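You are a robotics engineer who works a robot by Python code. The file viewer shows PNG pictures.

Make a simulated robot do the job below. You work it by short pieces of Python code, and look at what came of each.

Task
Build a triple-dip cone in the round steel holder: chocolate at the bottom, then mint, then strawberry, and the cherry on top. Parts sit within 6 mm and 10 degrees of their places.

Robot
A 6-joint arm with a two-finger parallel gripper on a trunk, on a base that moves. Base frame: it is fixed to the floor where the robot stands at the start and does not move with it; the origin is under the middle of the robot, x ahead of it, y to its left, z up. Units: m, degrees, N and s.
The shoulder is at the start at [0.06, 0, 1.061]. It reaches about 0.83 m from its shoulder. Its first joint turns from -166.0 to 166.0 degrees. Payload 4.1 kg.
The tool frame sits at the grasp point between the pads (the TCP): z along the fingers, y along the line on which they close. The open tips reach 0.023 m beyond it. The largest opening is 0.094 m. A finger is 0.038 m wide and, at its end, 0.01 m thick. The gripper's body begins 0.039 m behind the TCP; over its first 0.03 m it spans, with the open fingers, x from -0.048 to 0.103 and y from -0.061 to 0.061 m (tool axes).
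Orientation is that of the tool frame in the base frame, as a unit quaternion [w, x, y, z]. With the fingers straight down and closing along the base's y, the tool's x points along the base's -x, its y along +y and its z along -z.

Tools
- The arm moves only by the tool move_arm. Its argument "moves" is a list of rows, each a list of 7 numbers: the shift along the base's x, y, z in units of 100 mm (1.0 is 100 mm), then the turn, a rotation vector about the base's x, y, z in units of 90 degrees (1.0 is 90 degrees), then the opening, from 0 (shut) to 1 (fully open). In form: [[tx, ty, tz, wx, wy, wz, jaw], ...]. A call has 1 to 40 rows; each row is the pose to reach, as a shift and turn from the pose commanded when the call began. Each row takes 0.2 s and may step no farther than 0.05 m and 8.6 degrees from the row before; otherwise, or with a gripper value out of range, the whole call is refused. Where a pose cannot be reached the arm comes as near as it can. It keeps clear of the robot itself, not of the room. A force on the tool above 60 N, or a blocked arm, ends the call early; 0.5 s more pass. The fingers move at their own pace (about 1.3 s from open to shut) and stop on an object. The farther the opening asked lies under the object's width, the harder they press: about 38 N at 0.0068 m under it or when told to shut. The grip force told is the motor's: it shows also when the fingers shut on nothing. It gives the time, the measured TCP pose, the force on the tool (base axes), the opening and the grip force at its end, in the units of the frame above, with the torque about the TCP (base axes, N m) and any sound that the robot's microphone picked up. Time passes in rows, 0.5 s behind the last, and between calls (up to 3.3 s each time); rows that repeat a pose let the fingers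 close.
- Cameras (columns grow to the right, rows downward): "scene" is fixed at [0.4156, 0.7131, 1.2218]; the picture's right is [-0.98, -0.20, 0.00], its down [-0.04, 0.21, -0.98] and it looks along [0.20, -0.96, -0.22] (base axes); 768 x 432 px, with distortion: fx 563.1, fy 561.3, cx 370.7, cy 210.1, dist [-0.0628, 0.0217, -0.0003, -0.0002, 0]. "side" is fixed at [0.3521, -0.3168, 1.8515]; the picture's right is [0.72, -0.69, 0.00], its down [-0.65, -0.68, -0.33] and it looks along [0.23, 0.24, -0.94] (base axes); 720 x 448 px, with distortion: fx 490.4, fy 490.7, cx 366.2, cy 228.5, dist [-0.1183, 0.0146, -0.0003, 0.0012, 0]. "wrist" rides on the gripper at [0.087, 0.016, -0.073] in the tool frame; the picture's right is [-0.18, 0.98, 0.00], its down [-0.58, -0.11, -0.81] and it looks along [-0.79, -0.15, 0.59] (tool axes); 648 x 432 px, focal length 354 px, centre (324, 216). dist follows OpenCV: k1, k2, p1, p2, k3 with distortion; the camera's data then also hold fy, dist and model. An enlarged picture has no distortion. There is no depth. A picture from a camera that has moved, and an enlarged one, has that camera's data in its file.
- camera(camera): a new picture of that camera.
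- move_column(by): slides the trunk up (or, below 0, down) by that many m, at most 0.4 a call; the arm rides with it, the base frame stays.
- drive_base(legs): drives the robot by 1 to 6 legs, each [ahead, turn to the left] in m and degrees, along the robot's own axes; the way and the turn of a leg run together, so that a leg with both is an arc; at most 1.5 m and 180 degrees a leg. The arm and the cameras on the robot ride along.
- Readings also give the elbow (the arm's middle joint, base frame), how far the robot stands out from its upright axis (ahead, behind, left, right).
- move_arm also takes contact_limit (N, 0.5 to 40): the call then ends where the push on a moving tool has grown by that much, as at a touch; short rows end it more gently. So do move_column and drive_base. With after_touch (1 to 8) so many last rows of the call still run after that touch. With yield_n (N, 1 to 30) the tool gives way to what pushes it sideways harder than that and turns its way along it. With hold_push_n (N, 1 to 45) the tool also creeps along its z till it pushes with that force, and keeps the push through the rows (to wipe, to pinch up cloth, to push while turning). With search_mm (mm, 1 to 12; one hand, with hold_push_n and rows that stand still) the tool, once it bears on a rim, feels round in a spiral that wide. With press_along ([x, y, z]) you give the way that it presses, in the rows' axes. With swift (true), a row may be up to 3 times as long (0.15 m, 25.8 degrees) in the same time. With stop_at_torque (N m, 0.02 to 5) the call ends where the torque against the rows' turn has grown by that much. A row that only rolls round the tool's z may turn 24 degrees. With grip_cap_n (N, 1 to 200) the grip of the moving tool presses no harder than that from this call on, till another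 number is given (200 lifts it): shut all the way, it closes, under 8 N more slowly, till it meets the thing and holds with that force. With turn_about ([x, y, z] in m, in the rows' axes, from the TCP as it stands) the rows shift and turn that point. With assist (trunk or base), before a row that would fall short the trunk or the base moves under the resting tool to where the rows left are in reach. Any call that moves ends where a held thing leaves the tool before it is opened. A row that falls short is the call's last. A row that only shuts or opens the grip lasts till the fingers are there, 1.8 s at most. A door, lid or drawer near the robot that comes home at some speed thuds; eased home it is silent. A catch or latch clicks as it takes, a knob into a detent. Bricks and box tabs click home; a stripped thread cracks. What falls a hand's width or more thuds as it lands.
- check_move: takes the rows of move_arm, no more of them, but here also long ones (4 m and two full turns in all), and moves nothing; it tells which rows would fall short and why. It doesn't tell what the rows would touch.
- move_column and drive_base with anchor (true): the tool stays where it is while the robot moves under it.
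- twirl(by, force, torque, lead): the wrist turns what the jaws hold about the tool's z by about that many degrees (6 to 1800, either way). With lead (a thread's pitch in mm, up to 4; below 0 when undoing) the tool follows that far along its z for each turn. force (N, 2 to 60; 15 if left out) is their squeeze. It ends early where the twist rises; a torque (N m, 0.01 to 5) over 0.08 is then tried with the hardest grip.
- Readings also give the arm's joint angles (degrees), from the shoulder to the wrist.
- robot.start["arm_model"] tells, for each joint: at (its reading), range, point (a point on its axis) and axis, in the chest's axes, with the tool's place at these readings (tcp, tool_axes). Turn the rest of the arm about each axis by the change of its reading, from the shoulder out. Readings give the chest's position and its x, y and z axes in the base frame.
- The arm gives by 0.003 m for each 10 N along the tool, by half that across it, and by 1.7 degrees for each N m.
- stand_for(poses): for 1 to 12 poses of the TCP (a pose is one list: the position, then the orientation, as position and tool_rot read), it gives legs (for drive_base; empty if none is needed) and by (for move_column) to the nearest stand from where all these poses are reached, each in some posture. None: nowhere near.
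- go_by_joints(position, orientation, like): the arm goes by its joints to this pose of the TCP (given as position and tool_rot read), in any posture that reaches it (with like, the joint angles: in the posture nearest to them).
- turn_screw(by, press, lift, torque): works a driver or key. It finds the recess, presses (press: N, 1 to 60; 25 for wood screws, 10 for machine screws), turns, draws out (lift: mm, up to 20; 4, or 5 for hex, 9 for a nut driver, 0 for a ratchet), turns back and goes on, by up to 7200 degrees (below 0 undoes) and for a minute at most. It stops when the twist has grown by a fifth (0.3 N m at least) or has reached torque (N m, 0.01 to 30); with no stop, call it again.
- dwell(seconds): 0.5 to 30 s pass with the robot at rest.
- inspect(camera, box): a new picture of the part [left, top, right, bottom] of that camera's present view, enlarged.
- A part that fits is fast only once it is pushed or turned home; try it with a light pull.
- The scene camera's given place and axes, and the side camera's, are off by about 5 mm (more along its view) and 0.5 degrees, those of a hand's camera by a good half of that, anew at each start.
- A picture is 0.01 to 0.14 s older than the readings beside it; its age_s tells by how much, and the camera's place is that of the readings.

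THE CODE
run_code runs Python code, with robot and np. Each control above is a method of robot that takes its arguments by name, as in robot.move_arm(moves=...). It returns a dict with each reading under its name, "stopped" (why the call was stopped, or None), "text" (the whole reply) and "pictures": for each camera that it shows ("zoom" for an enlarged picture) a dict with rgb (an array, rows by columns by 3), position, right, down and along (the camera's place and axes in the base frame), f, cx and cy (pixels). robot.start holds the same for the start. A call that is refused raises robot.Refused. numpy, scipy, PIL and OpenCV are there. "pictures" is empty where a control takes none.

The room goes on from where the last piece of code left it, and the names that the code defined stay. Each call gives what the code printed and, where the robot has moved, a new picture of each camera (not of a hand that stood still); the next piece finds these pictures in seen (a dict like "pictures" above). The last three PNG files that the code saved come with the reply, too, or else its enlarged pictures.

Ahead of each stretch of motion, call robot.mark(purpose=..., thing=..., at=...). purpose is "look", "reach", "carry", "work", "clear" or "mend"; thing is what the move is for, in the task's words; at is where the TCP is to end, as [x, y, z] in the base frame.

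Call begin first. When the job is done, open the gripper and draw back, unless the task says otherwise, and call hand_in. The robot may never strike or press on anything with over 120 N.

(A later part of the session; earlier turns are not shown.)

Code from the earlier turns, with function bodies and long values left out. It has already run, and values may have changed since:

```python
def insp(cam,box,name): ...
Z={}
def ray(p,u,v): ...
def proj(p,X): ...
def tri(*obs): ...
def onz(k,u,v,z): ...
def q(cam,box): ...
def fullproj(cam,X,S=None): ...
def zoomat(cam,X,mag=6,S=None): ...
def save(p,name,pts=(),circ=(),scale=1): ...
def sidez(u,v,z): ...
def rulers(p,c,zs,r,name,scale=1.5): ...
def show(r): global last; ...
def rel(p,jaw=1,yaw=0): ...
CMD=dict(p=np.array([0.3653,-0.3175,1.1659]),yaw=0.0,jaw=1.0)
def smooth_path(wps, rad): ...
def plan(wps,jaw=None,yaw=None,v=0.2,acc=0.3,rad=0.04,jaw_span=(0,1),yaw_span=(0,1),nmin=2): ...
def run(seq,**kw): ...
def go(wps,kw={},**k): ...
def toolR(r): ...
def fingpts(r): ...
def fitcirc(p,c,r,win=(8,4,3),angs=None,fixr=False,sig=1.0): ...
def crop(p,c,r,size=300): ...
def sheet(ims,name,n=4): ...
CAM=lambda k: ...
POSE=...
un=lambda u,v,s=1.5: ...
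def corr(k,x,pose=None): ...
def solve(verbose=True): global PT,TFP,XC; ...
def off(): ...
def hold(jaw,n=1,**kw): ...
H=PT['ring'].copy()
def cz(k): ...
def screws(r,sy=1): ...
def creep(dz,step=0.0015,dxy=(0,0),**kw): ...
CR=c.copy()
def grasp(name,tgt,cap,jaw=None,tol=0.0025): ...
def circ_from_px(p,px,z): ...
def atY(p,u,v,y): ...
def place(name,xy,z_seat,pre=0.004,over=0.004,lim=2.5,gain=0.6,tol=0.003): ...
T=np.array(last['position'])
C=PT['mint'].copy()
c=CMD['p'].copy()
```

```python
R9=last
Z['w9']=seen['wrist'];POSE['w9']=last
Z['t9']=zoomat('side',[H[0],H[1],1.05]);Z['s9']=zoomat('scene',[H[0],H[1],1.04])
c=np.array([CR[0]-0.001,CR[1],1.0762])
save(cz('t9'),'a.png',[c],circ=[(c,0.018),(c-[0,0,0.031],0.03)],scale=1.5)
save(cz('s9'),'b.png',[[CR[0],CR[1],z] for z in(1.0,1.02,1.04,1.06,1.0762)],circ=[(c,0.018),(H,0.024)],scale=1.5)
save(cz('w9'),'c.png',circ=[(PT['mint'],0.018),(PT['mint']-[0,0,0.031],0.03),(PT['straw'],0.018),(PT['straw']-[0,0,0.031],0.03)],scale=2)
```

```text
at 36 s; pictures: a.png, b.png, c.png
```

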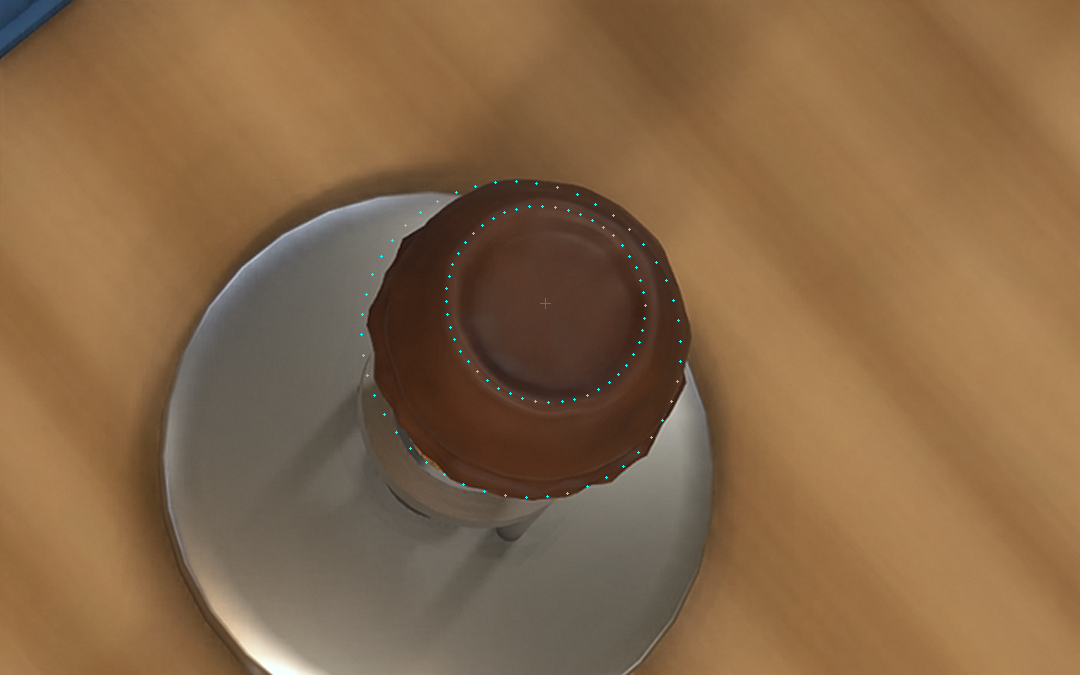

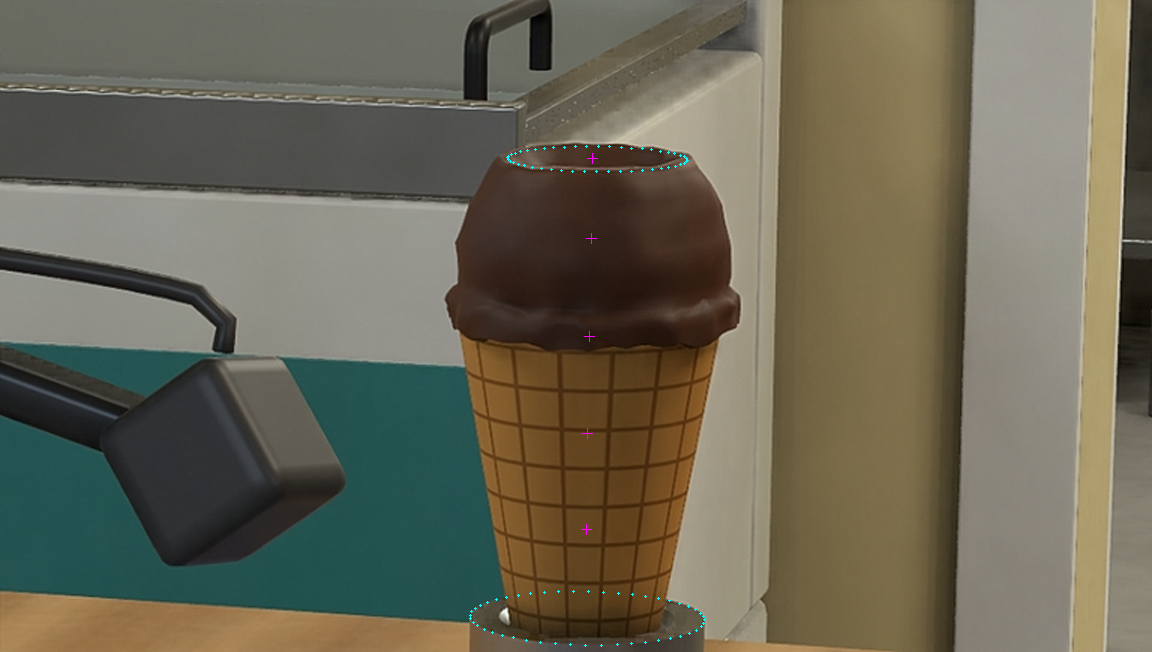

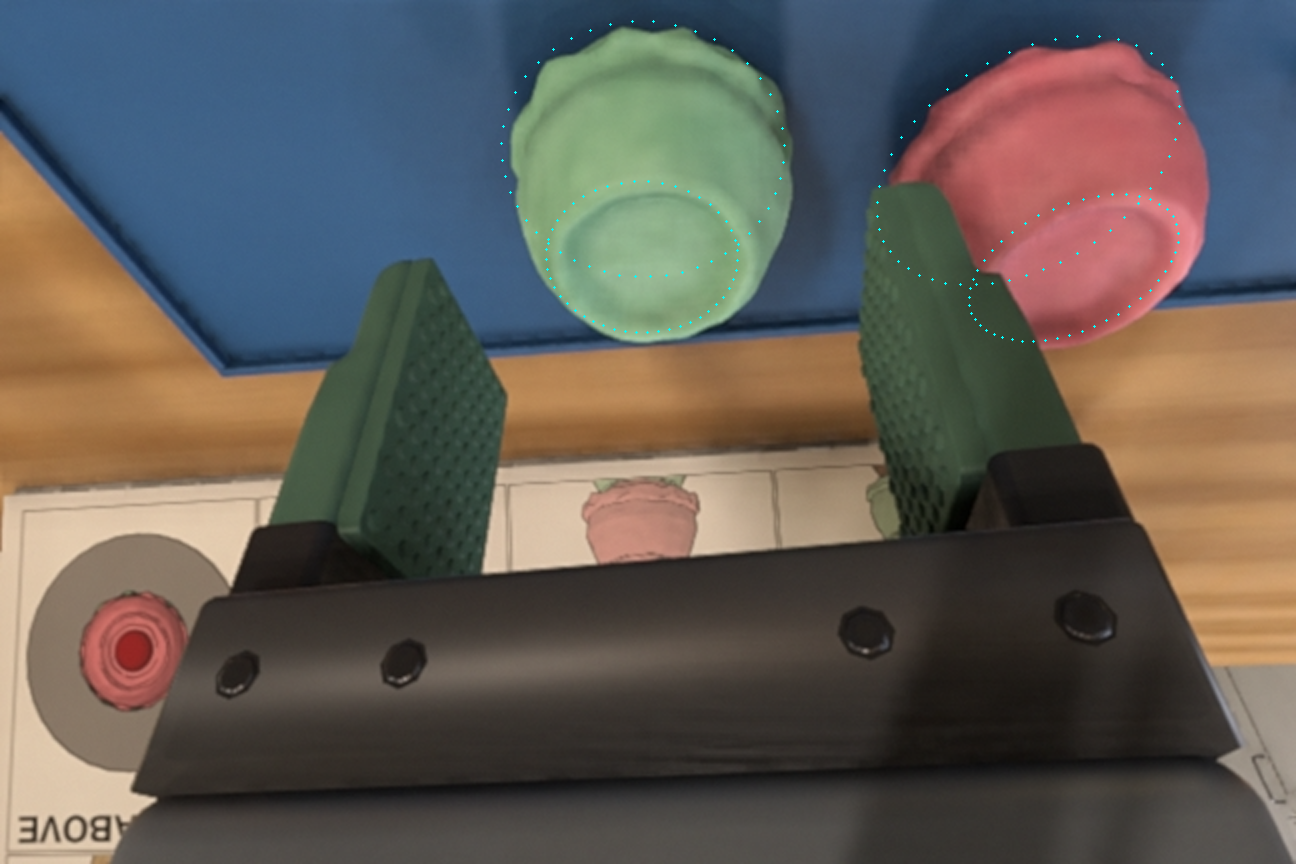

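```python
TOP=np.array([0.5568,-0.2866,1.0765])
def run(seq,**kw):
    rows=[[float(x) for x in (p-CMD['p'])*10]+[0,0,float((y-CMD['yaw'])/90),float(j)] for p,y,j in seq]
    r=robot.move_arm(moves=rows,**kw)
    CMD['p']=np.array(seq[-1][0],float);CMD['yaw']=seq[-1][1];CMD['jaw']=seq[-1][2]
    if r['stopped']: CMD['p'][2]=r['position'][2]   # descents only: xy stays on the rows' line
    show(r); print('cmd',CMD['p'].round(4),'err mm',((np.array(r['position'])-CMD['p'])*1000).round(1),'rows',len(rows))
    return r
def grasp(name,tgt,cap,bias,jaw=None,tol=0.0025):
    tgt=np.array(tgt,float)
    robot.mark(purpose='reach',thing=name,at=tgt.tolist())
    w=tgt-np.array(bias)
    r=go([[w[0],w[1],CMD['p'][2]-0.012],w],jaw=jaw,v=0.06,acc=0.12,rad=0.01)
    e=np.array(r['position'])-tgt; print('miss',(e*1000).round(1))
    if np.abs(e[:2]).max()<tol and not r['stopped']:
        r=hold(0.0,1,grip_cap_n=cap)
    return r
r=grasp('mint scoop',[0.6693,-0.0202,0.934],10,[-0.0009,0.0012,-0.001])
```

```text
stopped: None
t: 37.4
position: [0.671, -0.0209, 0.9355]
tool_rot: [0.0, 0.0, 1.0, -0.001]
wrist_force: [0.8, -0.1, 0.2]
torque: [0.02, 0.01, 0.04]
finger_gap: 0.0695
grasp_force: 0.0
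joint angles: [2.3, 36.2, 0.0, 91.8, -0.2, 52.0, -2.1]
joints allow a turn about the tool's z of: [170.0, -170.0]
trunk travel left (down, up): [-0.491, 0.099]
robot x, y, heading: [0.1047, 0.0008, -0.1]
chest position: [0.1106, -0.0, 1.0597]
cmd [ 0.6702 -0.0214  0.935 ] err mm [0.8 0.5 0.5] rows 7
miss [ 1.7 -0.7  1.5]
stopped: None
t: 38.9
position: [0.6705, -0.0209, 0.9351]
tool_rot: [0.0, 0.0, 1.0, -0.002]
wrist_force: [-0.8, -0.2, -0.1]
mean force: [-0.17, -0.12, 0.17]
torque: [-0.03, 0.03, 0.0]
finger_gap: 0.057
grasp_force: 8.5
joint angles: [2.3, 36.2, 0.0, 91.9, -0.2, 51.9, -2.0]
joints allow a turn about the tool's z of: [170.0, -170.0]
trunk travel left (down, up): [-0.491, 0.099]
robot x, y, heading: [0.1047, 0.0008, -0.1]
chest position: [0.1106, -0.0001, 1.0597]
cmd [ 0.6702 -0.0214  0.935 ] err mm [0.3 0.5 0.1] rows 1
at 39 s; pictures: scene, wrist, side
```

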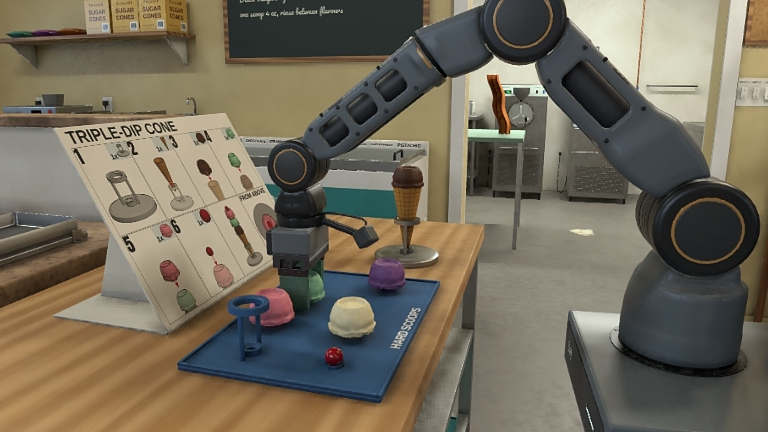

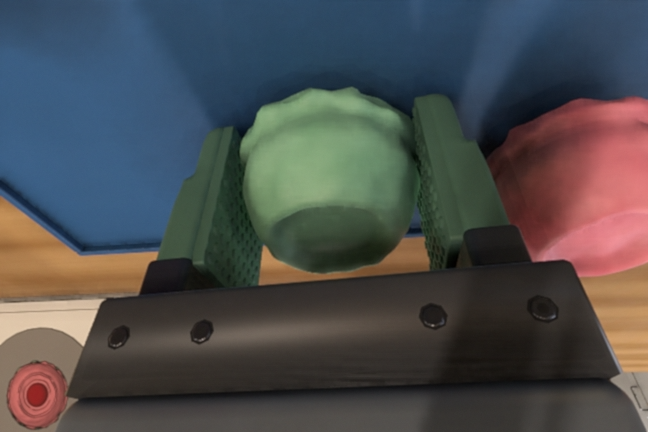

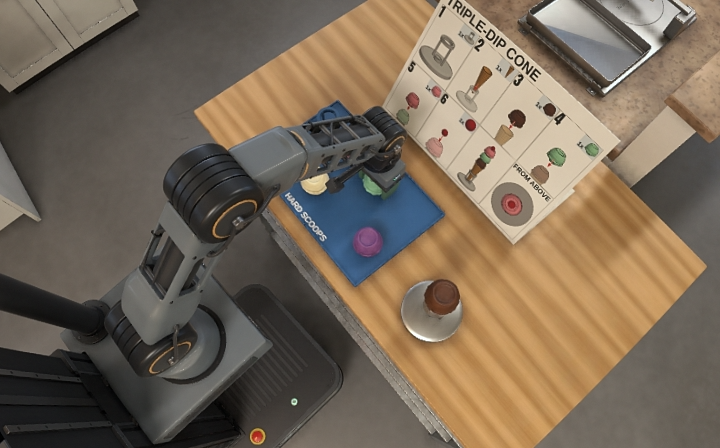

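```python
G_mint=last; Z['w10']=seen['wrist'];POSE['w10']=last
c=CMD['p'].copy(); tg=np.array([TOP[0]+0.0012,TOP[1]-0.0006,1.116])
robot.mark(purpose='carry',thing='mint scoop',at=tg.tolist())
r=go([[c[0],c[1],1.03],[0.605,-0.175,1.14],[tg[0],tg[1],1.14],tg],v=0.17,acc=0.22,rad=[0.06,0.05,0.024])
T=np.array(last['position'])
Z['s11']=zoomat('scene',T-[0,0,0.02]);POSE['s11']=last
Z['w11']=q('wrist',[200,30,470,290]);POSE['w11']=last
save(cz('s11'),'a.png',screws(last)+[[TOP[0],TOP[1],z] for z in(1.08,1.09,1.10,1.11,1.12,1.13)],circ=[(TOP,0.018)],scale=1.5)
top=T+[-0.0012,0,0.9533-0.9351]
save(cz('w11'),'b.png',circ=[(TOP-[0,0,0.031],0.03),(TOP,0.018),(top,0.018)],scale=2)
```

```text
stopped: None
t: 42.8
position: [0.5587, -0.286, 1.1152]
tool_rot: [0.0, 0.0, 1.0, -0.001]
wrist_force: [1.0, -0.6, -0.9]
torque: [0.01, -0.01, 0.02]
finger_gap: 0.057
grasp_force: 8.0
joint angles: [36.3, 21.1, 0.0, 82.8, -0.1, 76.1, -36.2]
joints allow a turn about the tool's z of: [200.0, -130.0]
trunk travel left (down, up): [-0.491, 0.099]
robot x, y, heading: [0.1047, 0.0008, -0.1]
chest position: [0.1107, -0.0001, 1.0597]
cmd [ 0.558  -0.2872  1.116 ] err mm [ 0.7  1.2 -0.8] rows 17
at 43 s; pictures: scene, wrist, side, a.png, b.png
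```

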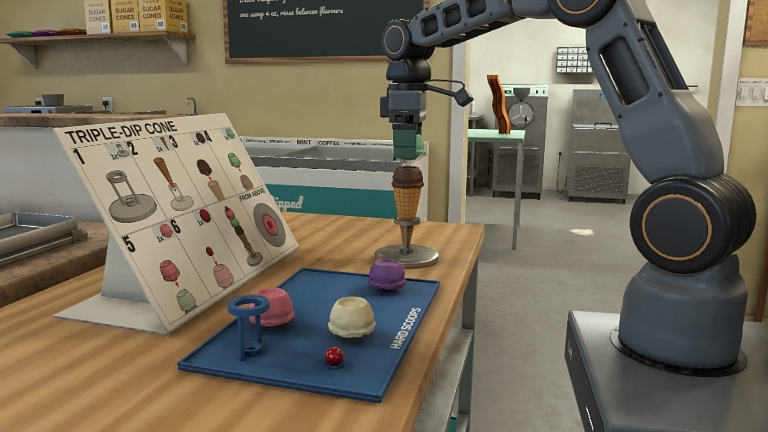

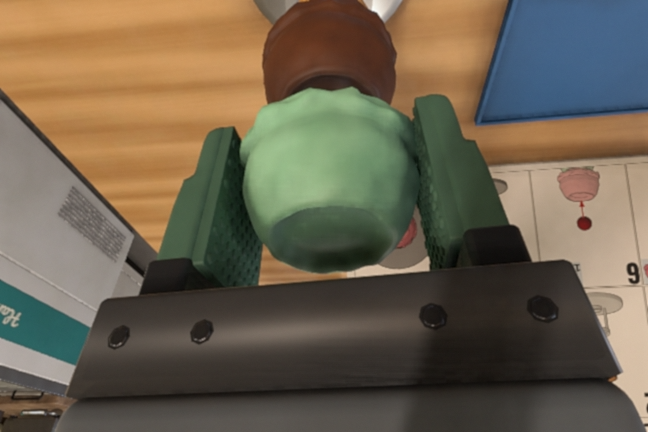

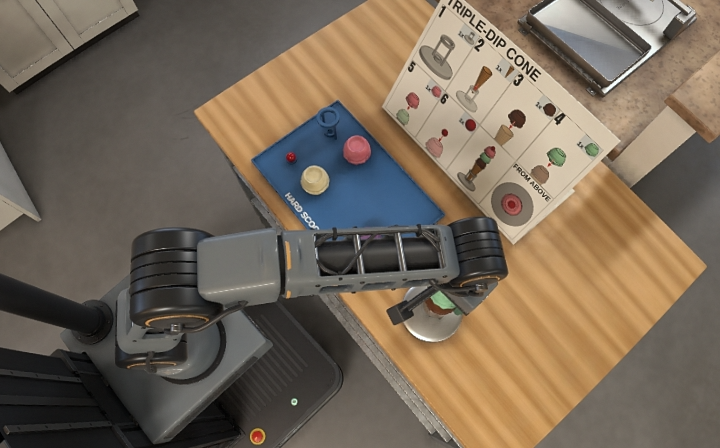

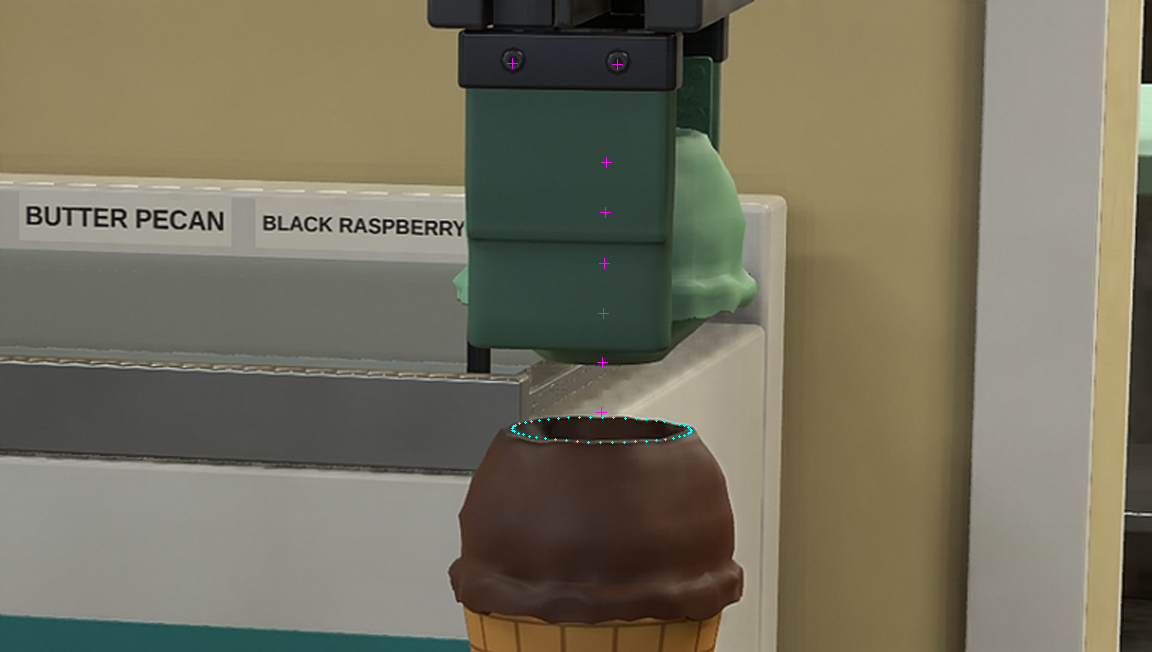

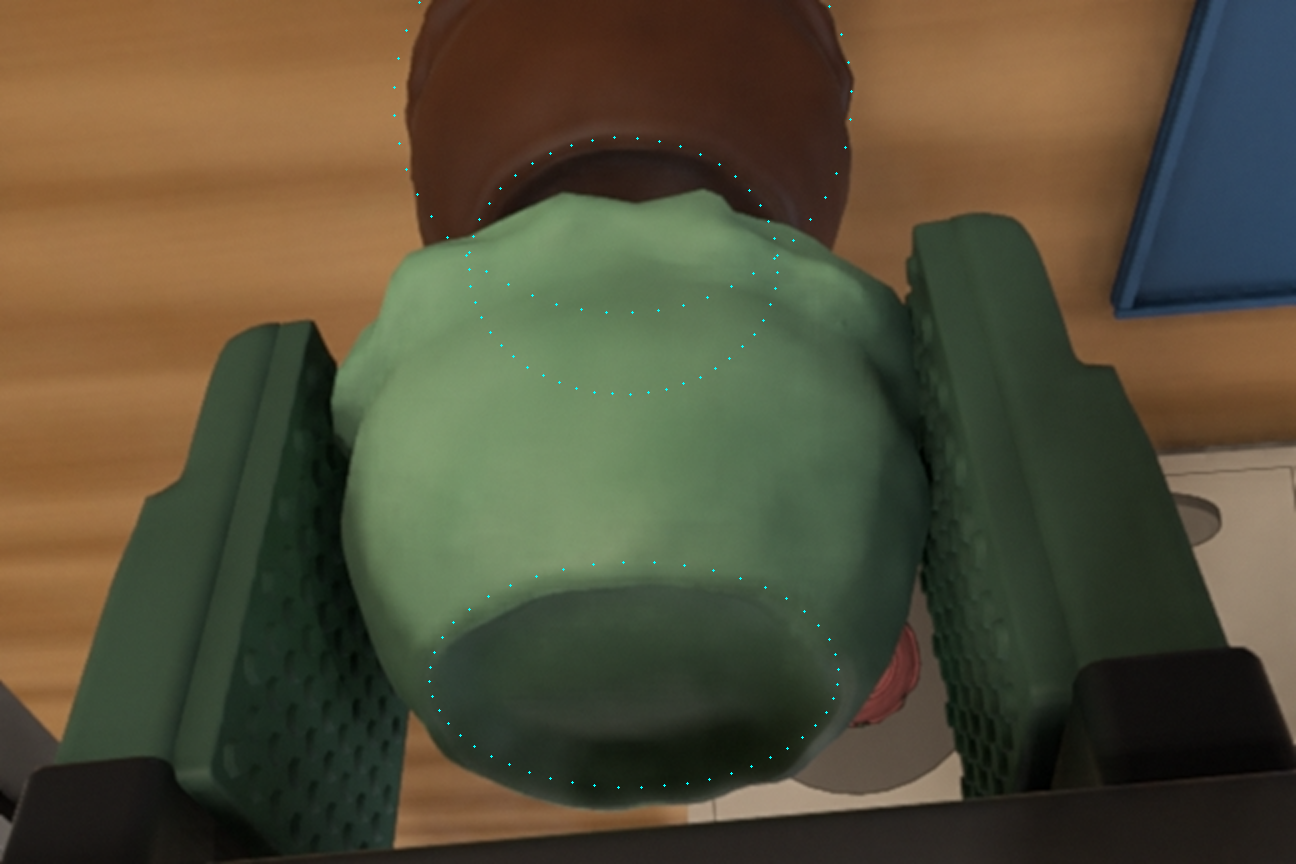

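```python
r=place('mint scoop',[0.5586,-0.2859],1.097,pre=0.006,over=0.004,gain=0.8)
T=np.array(last['position'])
Z['s12']=zoomat('scene',T-[0,0,0.02]);POSE['s12']=last
save(cz('s12'),'a.png',screws(last)+[[TOP[0],TOP[1],z] for z in(1.04,1.06,1.08,1.10,1.12)],scale=1.5)
```

```text
stopped: None
t: 44.1
position: [0.5569, -0.2874, 1.1037]
tool_rot: [0.0, 0.0, 1.0, -0.002]
wrist_force: [0.0, -0.8, -0.9]
torque: [0.04, 0.01, 0.0]
finger_gap: 0.057
grasp_force: 8.0
joint angles: [36.4, 21.5, 0.0, 84.3, -0.1, 74.1, -36.2]
joints allow a turn about the tool's z of: [200.0, -130.0]
trunk travel left (down, up): [-0.491, 0.099]
robot x, y, heading: [0.1047, 0.0008, -0.1]
chest position: [0.1106, -0.0001, 1.0597]
cmd [ 0.5579 -0.2871  1.1038] err mm [-1.  -0.3 -0.1] rows 5
xy miss [-1.7 -1.5]
stopped: stopped in row 7: the force on the tool changed by as much as was asked; the commanded pose now lies on the row's line, as far along as the tool got
t: 46.1
position: [0.5586, -0.2862, 1.0985]
tool_rot: [0.0, 0.0, 1.0, -0.002]
wrist_force: [-0.9, -0.1, 0.2]
torque: [-0.01, 0.04, -0.01]
finger_gap: 0.057
grasp_force: 7.8
joint angles: [36.1, 21.9, 0.0, 84.7, -0.2, 73.3, -36.0]
joints allow a turn about the tool's z of: [200.0, -130.0]
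trunk travel left (down, up): [-0.491, 0.099]
robot x, y, heading: [0.1047, 0.0008, -0.1]
chest position: [0.1106, -0.0001, 1.0597]
stopped in row 7: the force on the tool changed by as much as was asked; the commanded pose now lies on the row's line, as far along as the tool got
cmd [ 0.5593 -0.2859  1.0985] err mm [-0.7 -0.3  0. ] rows 9
xy miss [ 0.  -0.3]
at 46 s; pictures: scene, wrist, side, a.png
```

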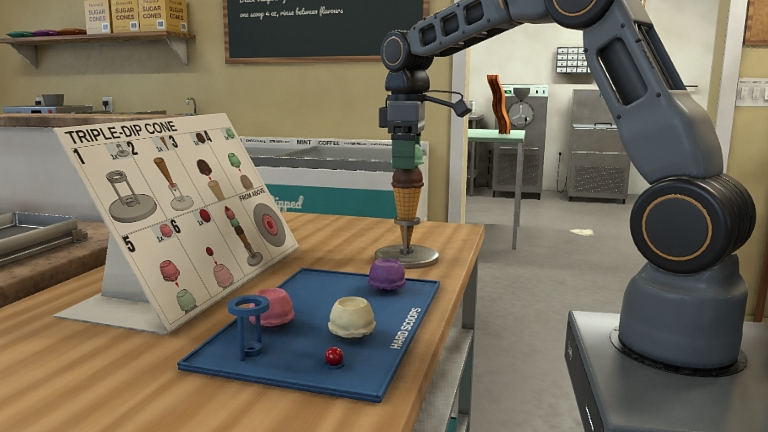

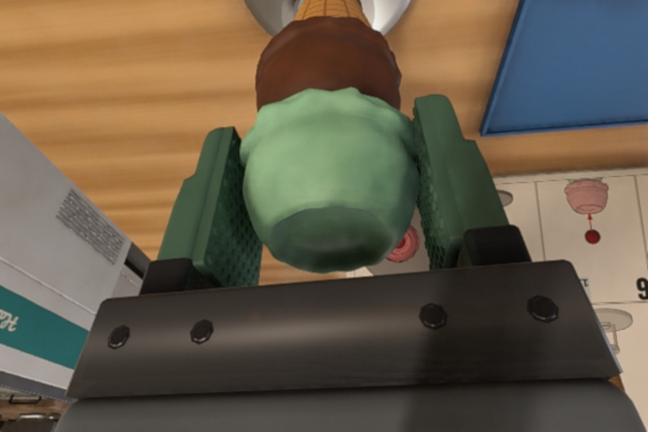

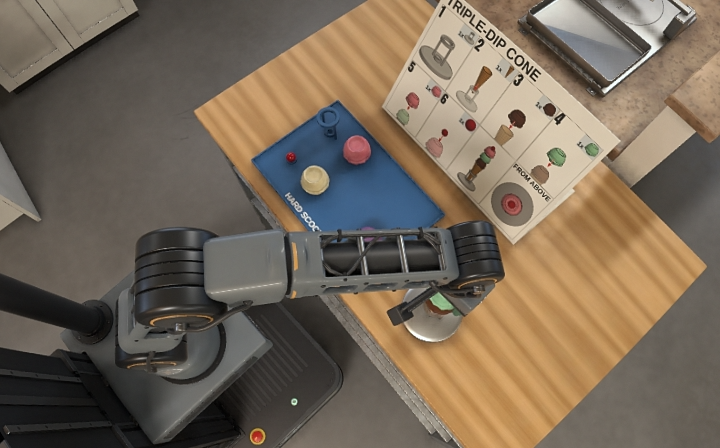

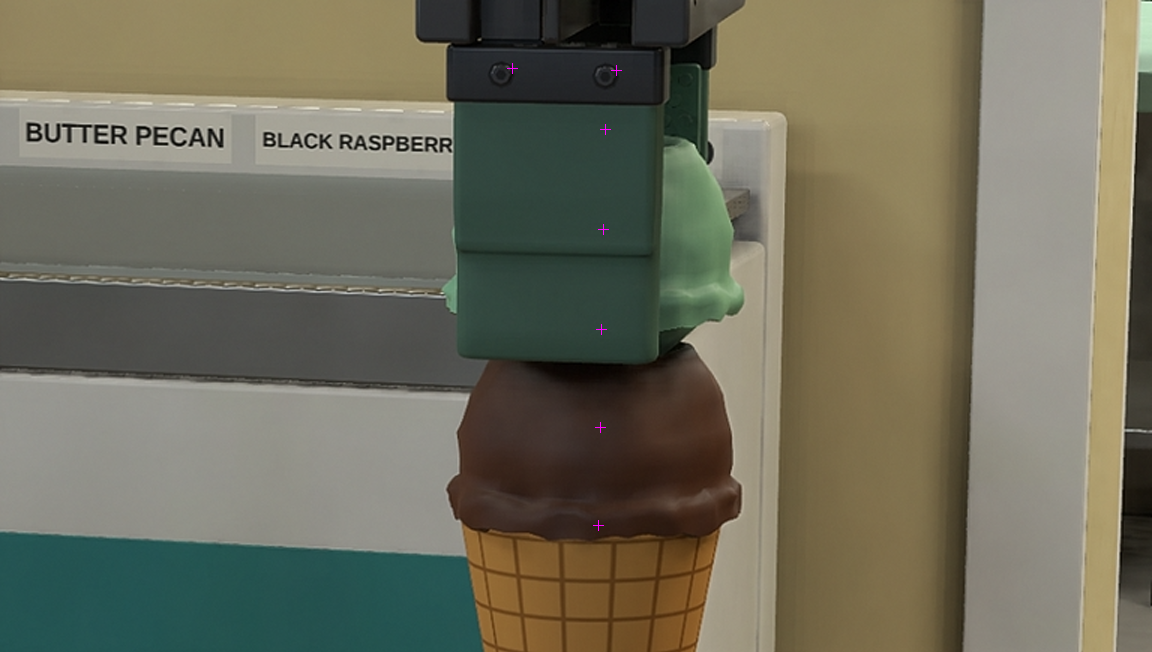

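```python
robot.mark(purpose='clear',thing='mint scoop',at=[0.5586,-0.286,1.16])
r=hold(0.74,1)
C=PT['straw'].copy(); c=CMD['p'].copy()
robot.mark(purpose='reach',thing='strawberry scoop',at=[C[0],C[1],0.99])
r=go([[c[0],c[1],1.175],[C[0]-0.035,C[1]-0.10,1.125],[C[0],C[1]-0.001,1.045],[C[0],C[1]-0.001,0.99]],v=0.19,acc=0.25,rad=[0.025,0.07,0.035])
R13=last
Z['w13']=robot.camera(camera='wrist')['pictures']['wrist'];POSE['w13']=last
Z['t13']=zoomat('side',[H[0],H[1],1.08]);Z['s13']=zoomat('scene',[H[0],H[1],1.075])
c=np.array([0.558,-0.286,1.118])
save(cz('t13'),'a.png',[c],circ=[(c,0.018),(c-[0,0,0.031],0.03)],scale=1.5)
save(cz('s13'),'b.png',[[H[0],H[1],z] for z in(1.02,1.04,1.06,1.08,1.10,1.118)],circ=[(c,0.018)],scale=1.5)
save(cz('w13'),'c.png',circ=[(PT['straw'],0.018),(PT['straw']-[0,0,0.031],0.03),([0.6827,0.1415,0.9725],0.024)],scale=2)
```

```text
stopped: None
t: 46.8
position: [0.5586, -0.2862, 1.0984]
tool_rot: [0.0, 0.0, 1.0, -0.002]
wrist_force: [0.5, -0.2, 0.2]
mean force: [0.08, -0.16, 0.11]
torque: [0.01, 0.01, -0.03]
finger_gap: 0.0699
grasp_force: 0.0
joint angles: [36.1, 22.0, 0.0, 84.7, -0.2, 73.3, -36.0]
joints allow a turn about the tool's z of: [200.0, -130.0]
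trunk travel left (down, up): [-0.491, 0.099]
robot x, y, heading: [0.1047, 0.0008, -0.1]
chest position: [0.1106, -0.0001, 1.0597]
cmd [ 0.5593 -0.2859  1.0985] err mm [-0.7 -0.3 -0.1] rows 1
stopped: None
t: 50.8
position: [0.6863, 0.0583, 0.989]
tool_rot: [0.0, 0.0, 1.0, -0.002]
wrist_force: [-0.3, 0.4, -0.1]
torque: [-0.02, 0.01, 0.0]
finger_gap: 0.0699
grasp_force: 0.0
joint angles: [-6.5, 34.8, 0.0, 83.8, -0.2, 61.4, 6.7]
joints allow a turn about the tool's z of: [160.0, -170.0]
trunk travel left (down, up): [-0.491, 0.099]
robot x, y, heading: [0.1047, 0.0008, -0.1]
chest position: [0.1107, -0.0, 1.0597]
cmd [0.687  0.0581 0.99  ] err mm [-0.7  0.2 -1. ] rows 18
at 51 s; pictures: scene, wrist, side, a.png, b.png, c.png
```

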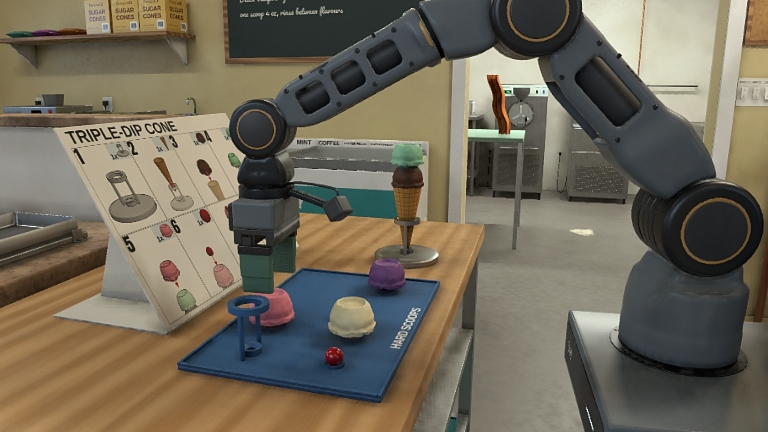

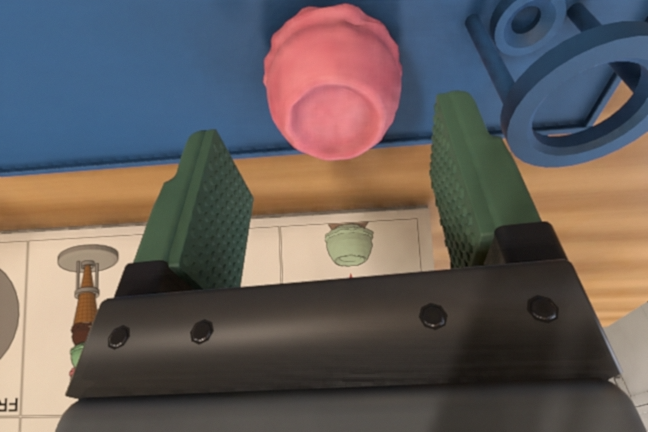

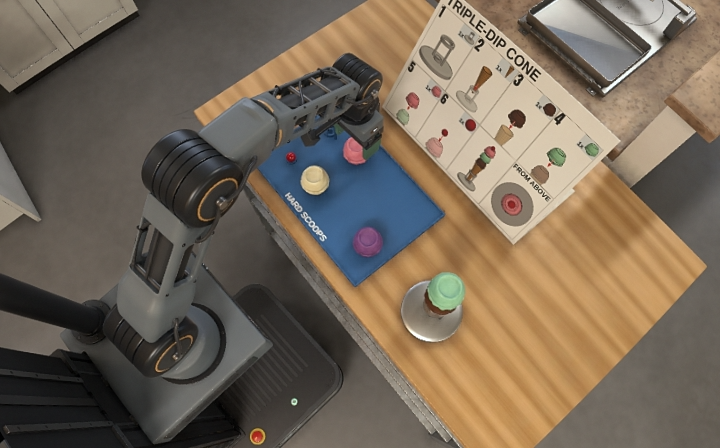

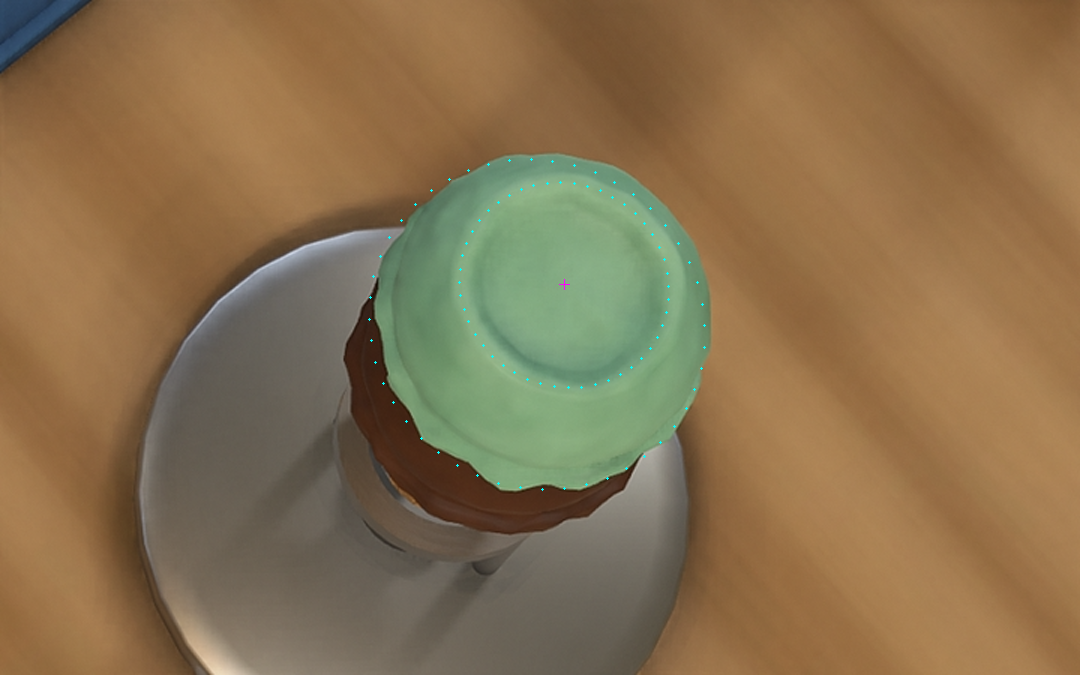

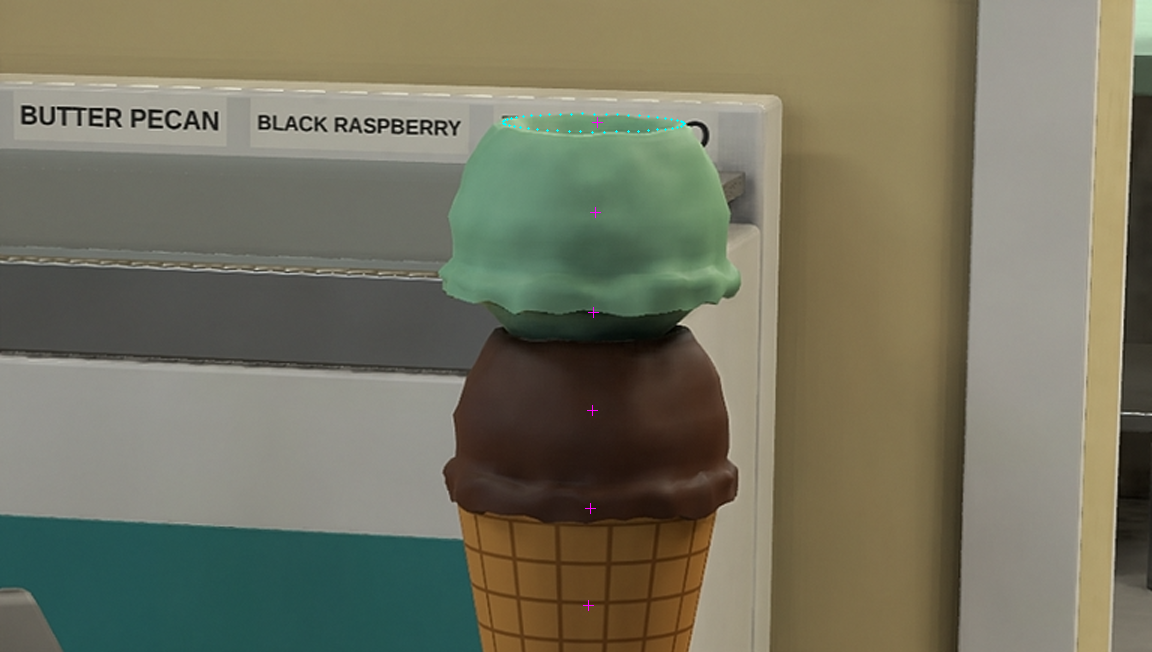

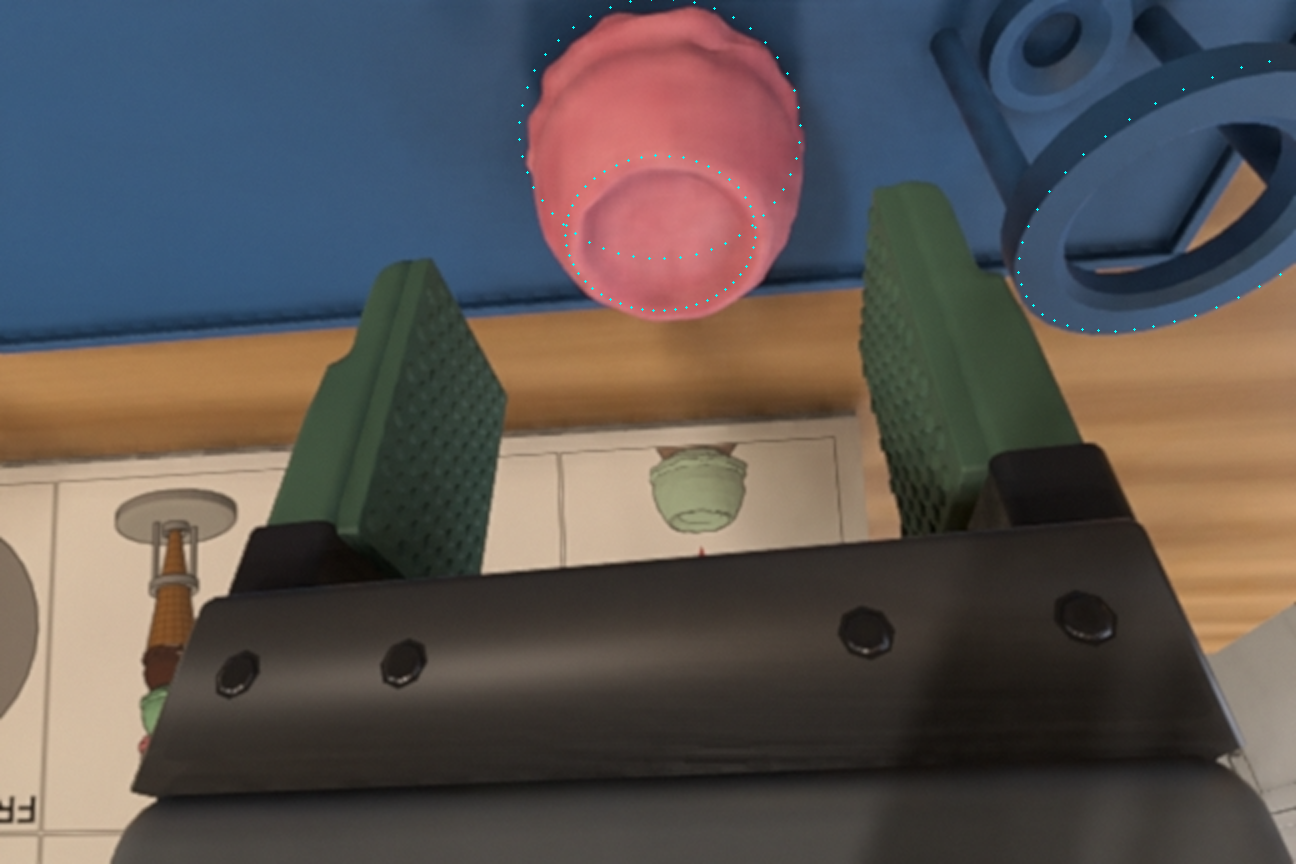

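```python
TOP=np.array([0.5588,-0.2865,1.1175])
r=grasp('strawberry scoop',[0.6872,0.0595,0.9345],10,[0.0,0.0005,-0.0007])
```

```text
stopped: None
t: 52.7
position: [0.6866, 0.059, 0.9355]
tool_rot: [-0.001, 0.0, 1.0, -0.002]
wrist_force: [-0.3, -0.3, 0.5]
torque: [0.03, -0.03, 0.01]
finger_gap: 0.0699
grasp_force: 0.1
joint angles: [-6.5, 39.4, 0.0, 86.3, -0.2, 54.4, 6.8]
joints allow a turn about the tool's z of: [160.0, -180.0]
trunk travel left (down, up): [-0.491, 0.099]
robot x, y, heading: [0.1047, 0.0008, -0.1]
chest position: [0.1106, -0.0, 1.0597]
cmd [0.6872 0.059  0.9352] err mm [-0.6  0.   0.3] rows 8
miss [-0.6 -0.5  1. ]
stopped: None
t: 54.3
position: [0.6866, 0.0593, 0.9359]
tool_rot: [-0.001, 0.0, 1.0, -0.002]
wrist_force: [0.0, 0.2, 0.5]
mean force: [0.11, -0.18, -0.05]
torque: [0.01, 0.03, -0.02]
finger_gap: 0.0577
grasp_force: 8.6
joint angles: [-6.6, 39.3, 0.0, 86.2, -0.2, 54.5, 6.8]
joints allow a turn about the tool's z of: [160.0, -180.0]
trunk travel left (down, up): [-0.491, 0.099]
robot x, y, heading: [0.1047, 0.0008, -0.1]
chest position: [0.1106, -0.0, 1.0597]
cmd [0.6872 0.059  0.9352] err mm [-0.6  0.3  0.7] rows 1
at 54 s; pictures: scene, wrist, side
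```

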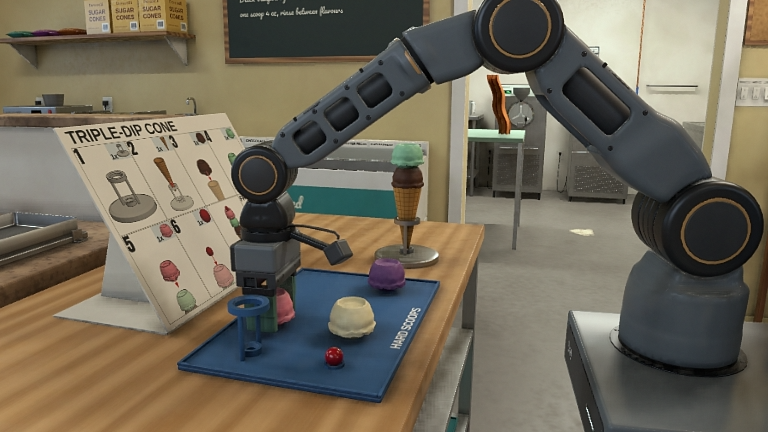

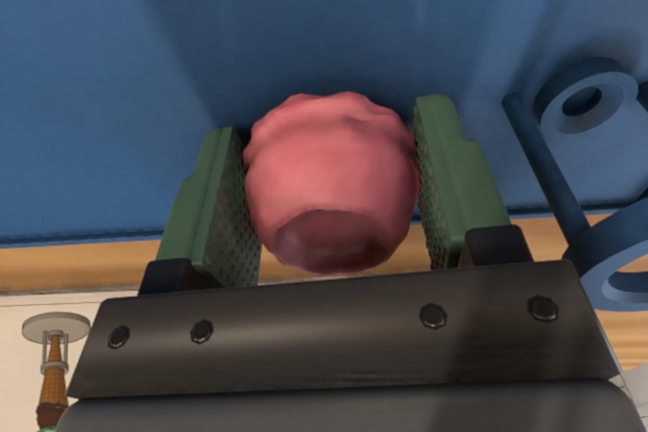

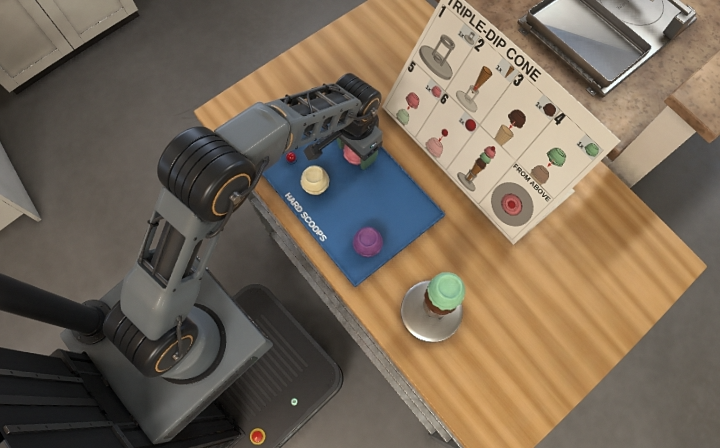

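```python
G_straw=last
c=CMD['p'].copy(); tg=np.array([TOP[0]-0.0003,TOP[1]-0.0002,1.157])
robot.mark(purpose='carry',thing='strawberry scoop',at=tg.tolist())
r=go([[c[0],c[1],1.04],[0.60,-0.17,1.182],[tg[0],tg[1],1.182],tg],v=0.18,acc=0.22,rad=[0.06,0.05,0.024])
T=np.array(last['position'])
Z['s14']=zoomat('scene',T-[0,0,0.02]);POSE['s14']=last
Z['w14']=q('wrist',[200,30,470,290]);POSE['w14']=last
save(cz('s14'),'a.png',screws(last)+[[TOP[0],TOP[1],z] for z in(1.12,1.13,1.14,1.15,1.16,1.17)],circ=[(TOP,0.018)],scale=1.5)
top=T+[0,0,0.02]
save(cz('w14'),'b.png',circ=[(TOP-[0,0,0.031],0.03),(TOP,0.018),(top,0.018)],scale=2)
```

```text
stopped: None
t: 58.4
position: [0.5566, -0.2864, 1.1571]
tool_rot: [-0.001, -0.001, 1.0, 0.0]
wrist_force: [-0.7, 0.0, -0.5]
torque: [-0.03, 0.01, -0.01]
finger_gap: 0.0577
grasp_force: 8.8
joint angles: [36.4, 20.7, 0.0, 76.5, 0.0, 82.9, -36.4]
joints allow a turn about the tool's z of: [200.0, -130.0]
trunk travel left (down, up): [-0.491, 0.099]
robot x, y, heading: [0.1047, 0.0008, -0.1]
chest position: [0.1107, -0.0001, 1.0597]
cmd [ 0.5585 -0.2867  1.157 ] err mm [-1.9  0.3  0.1] rows 19
at 58 s; pictures: scene, wrist, side, a.png, b.png
```

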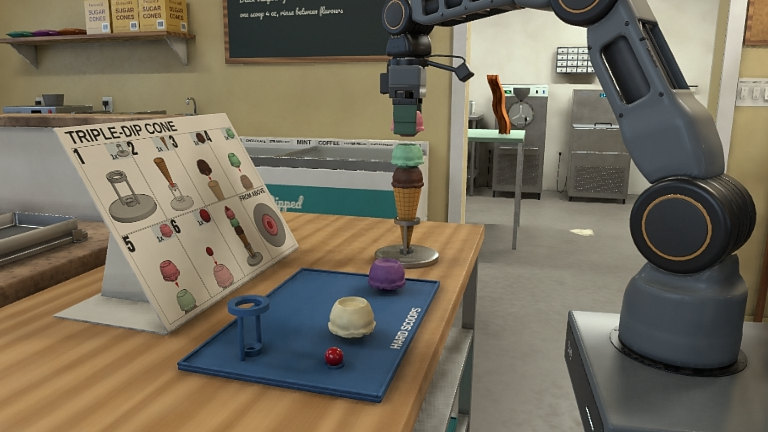

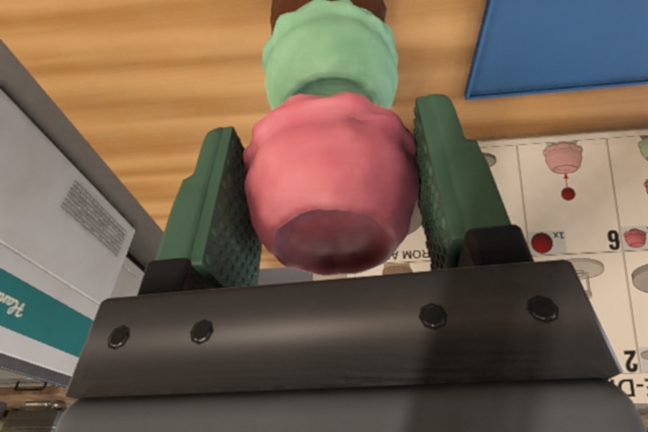

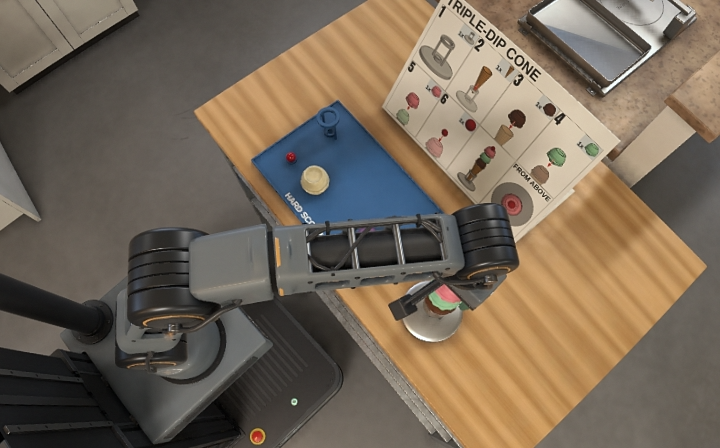

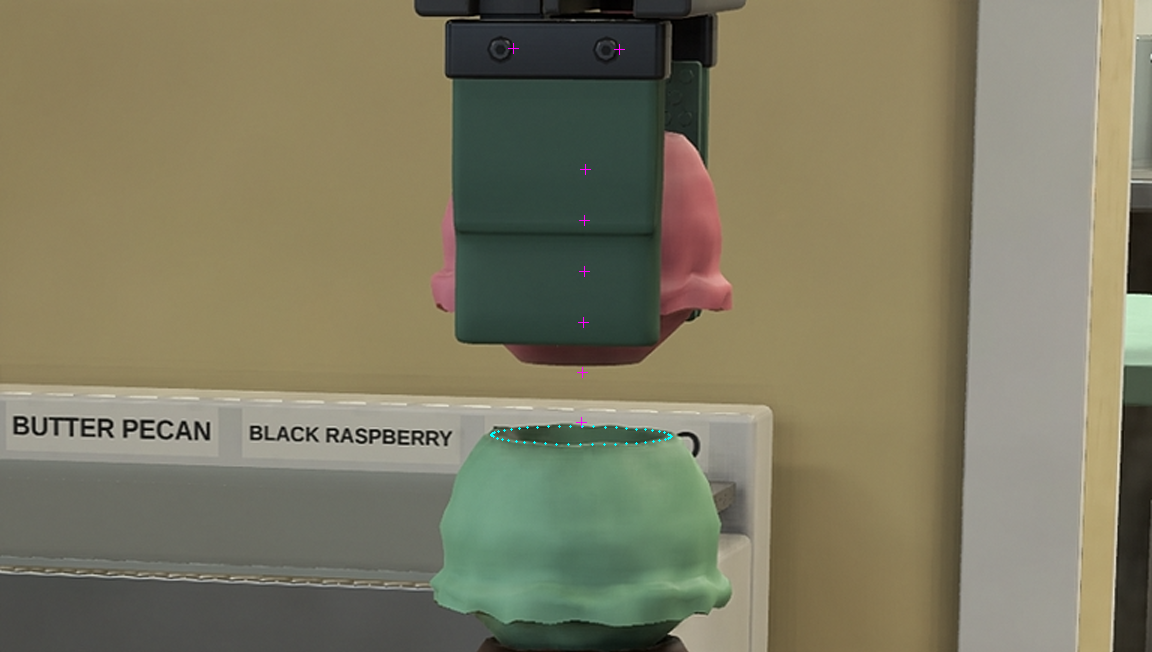

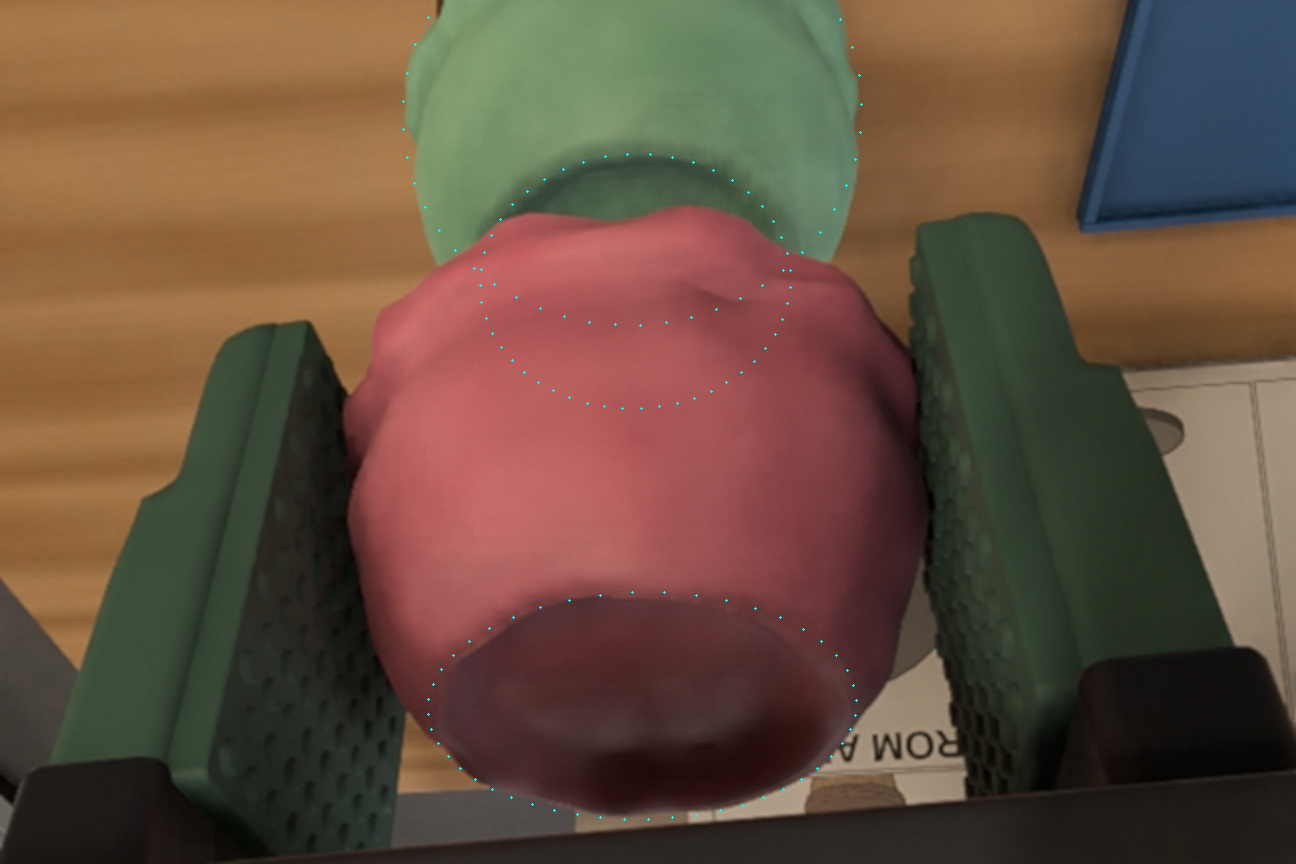

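```python
def lower(dxy,dz_fast,dz_slow,lim=2.5,fast=0.004,slow=0.0012):
    c=CMD['p'].copy(); nf=int(np.ceil(dz_fast/fast)); ns=int(np.ceil(dz_slow/slow))
    zs=list(np.arange(1,nf+1)/nf*dz_fast)+list(dz_fast+np.arange(1,ns+1)/ns*dz_slow)
    return run([(c+np.array([dxy[0]*min(1,(i+1)/2),dxy[1]*min(1,(i+1)/2),-z]),CMD['yaw'],CMD['jaw']) for i,z in enumerate(zs)],contact_limit=lim)
robot.mark(purpose='carry',thing='strawberry scoop',at=[0.558,-0.2865,1.139])
r=lower((-0.0005,0.0001),0.013,0.011)
T=np.array(last['position'])
Z['s15']=zoomat('scene',T-[0,0,0.02]);POSE['s15']=last
save(cz('s15'),'a.png',screws(last)+[[TOP[0],TOP[1],z] for z in(1.08,1.10,1.12,1.14)],scale=1.5)
```

```text
stopped: stopped in row 12: the force on the tool changed by as much as was asked; the commanded pose now lies on the row's line, as far along as the tool got
t: 61.3
position: [0.5581, -0.2874, 1.1378]
tool_rot: [0.0, 0.0, 1.0, 0.0]
wrist_force: [-0.3, -0.2, 0.2]
torque: [-0.03, 0.02, -0.02]
finger_gap: 0.0577
grasp_force: 9.0
joint angles: [36.3, 20.7, 0.0, 79.5, -0.1, 79.8, -36.3]
joints allow a turn about the tool's z of: [200.0, -130.0]
trunk travel left (down, up): [-0.491, 0.099]
robot x, y, heading: [0.1047, 0.0008, -0.1]
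chest position: [0.1106, -0.0001, 1.0597]
stopped in row 12: the force on the tool changed by as much as was asked; the commanded pose now lies on the row's line, as far along as the tool got
cmd [ 0.558  -0.2866  1.1378] err mm [ 0.1 -0.8  0. ] rows 14
at 61 s; pictures: scene, wrist, side, a.png
```

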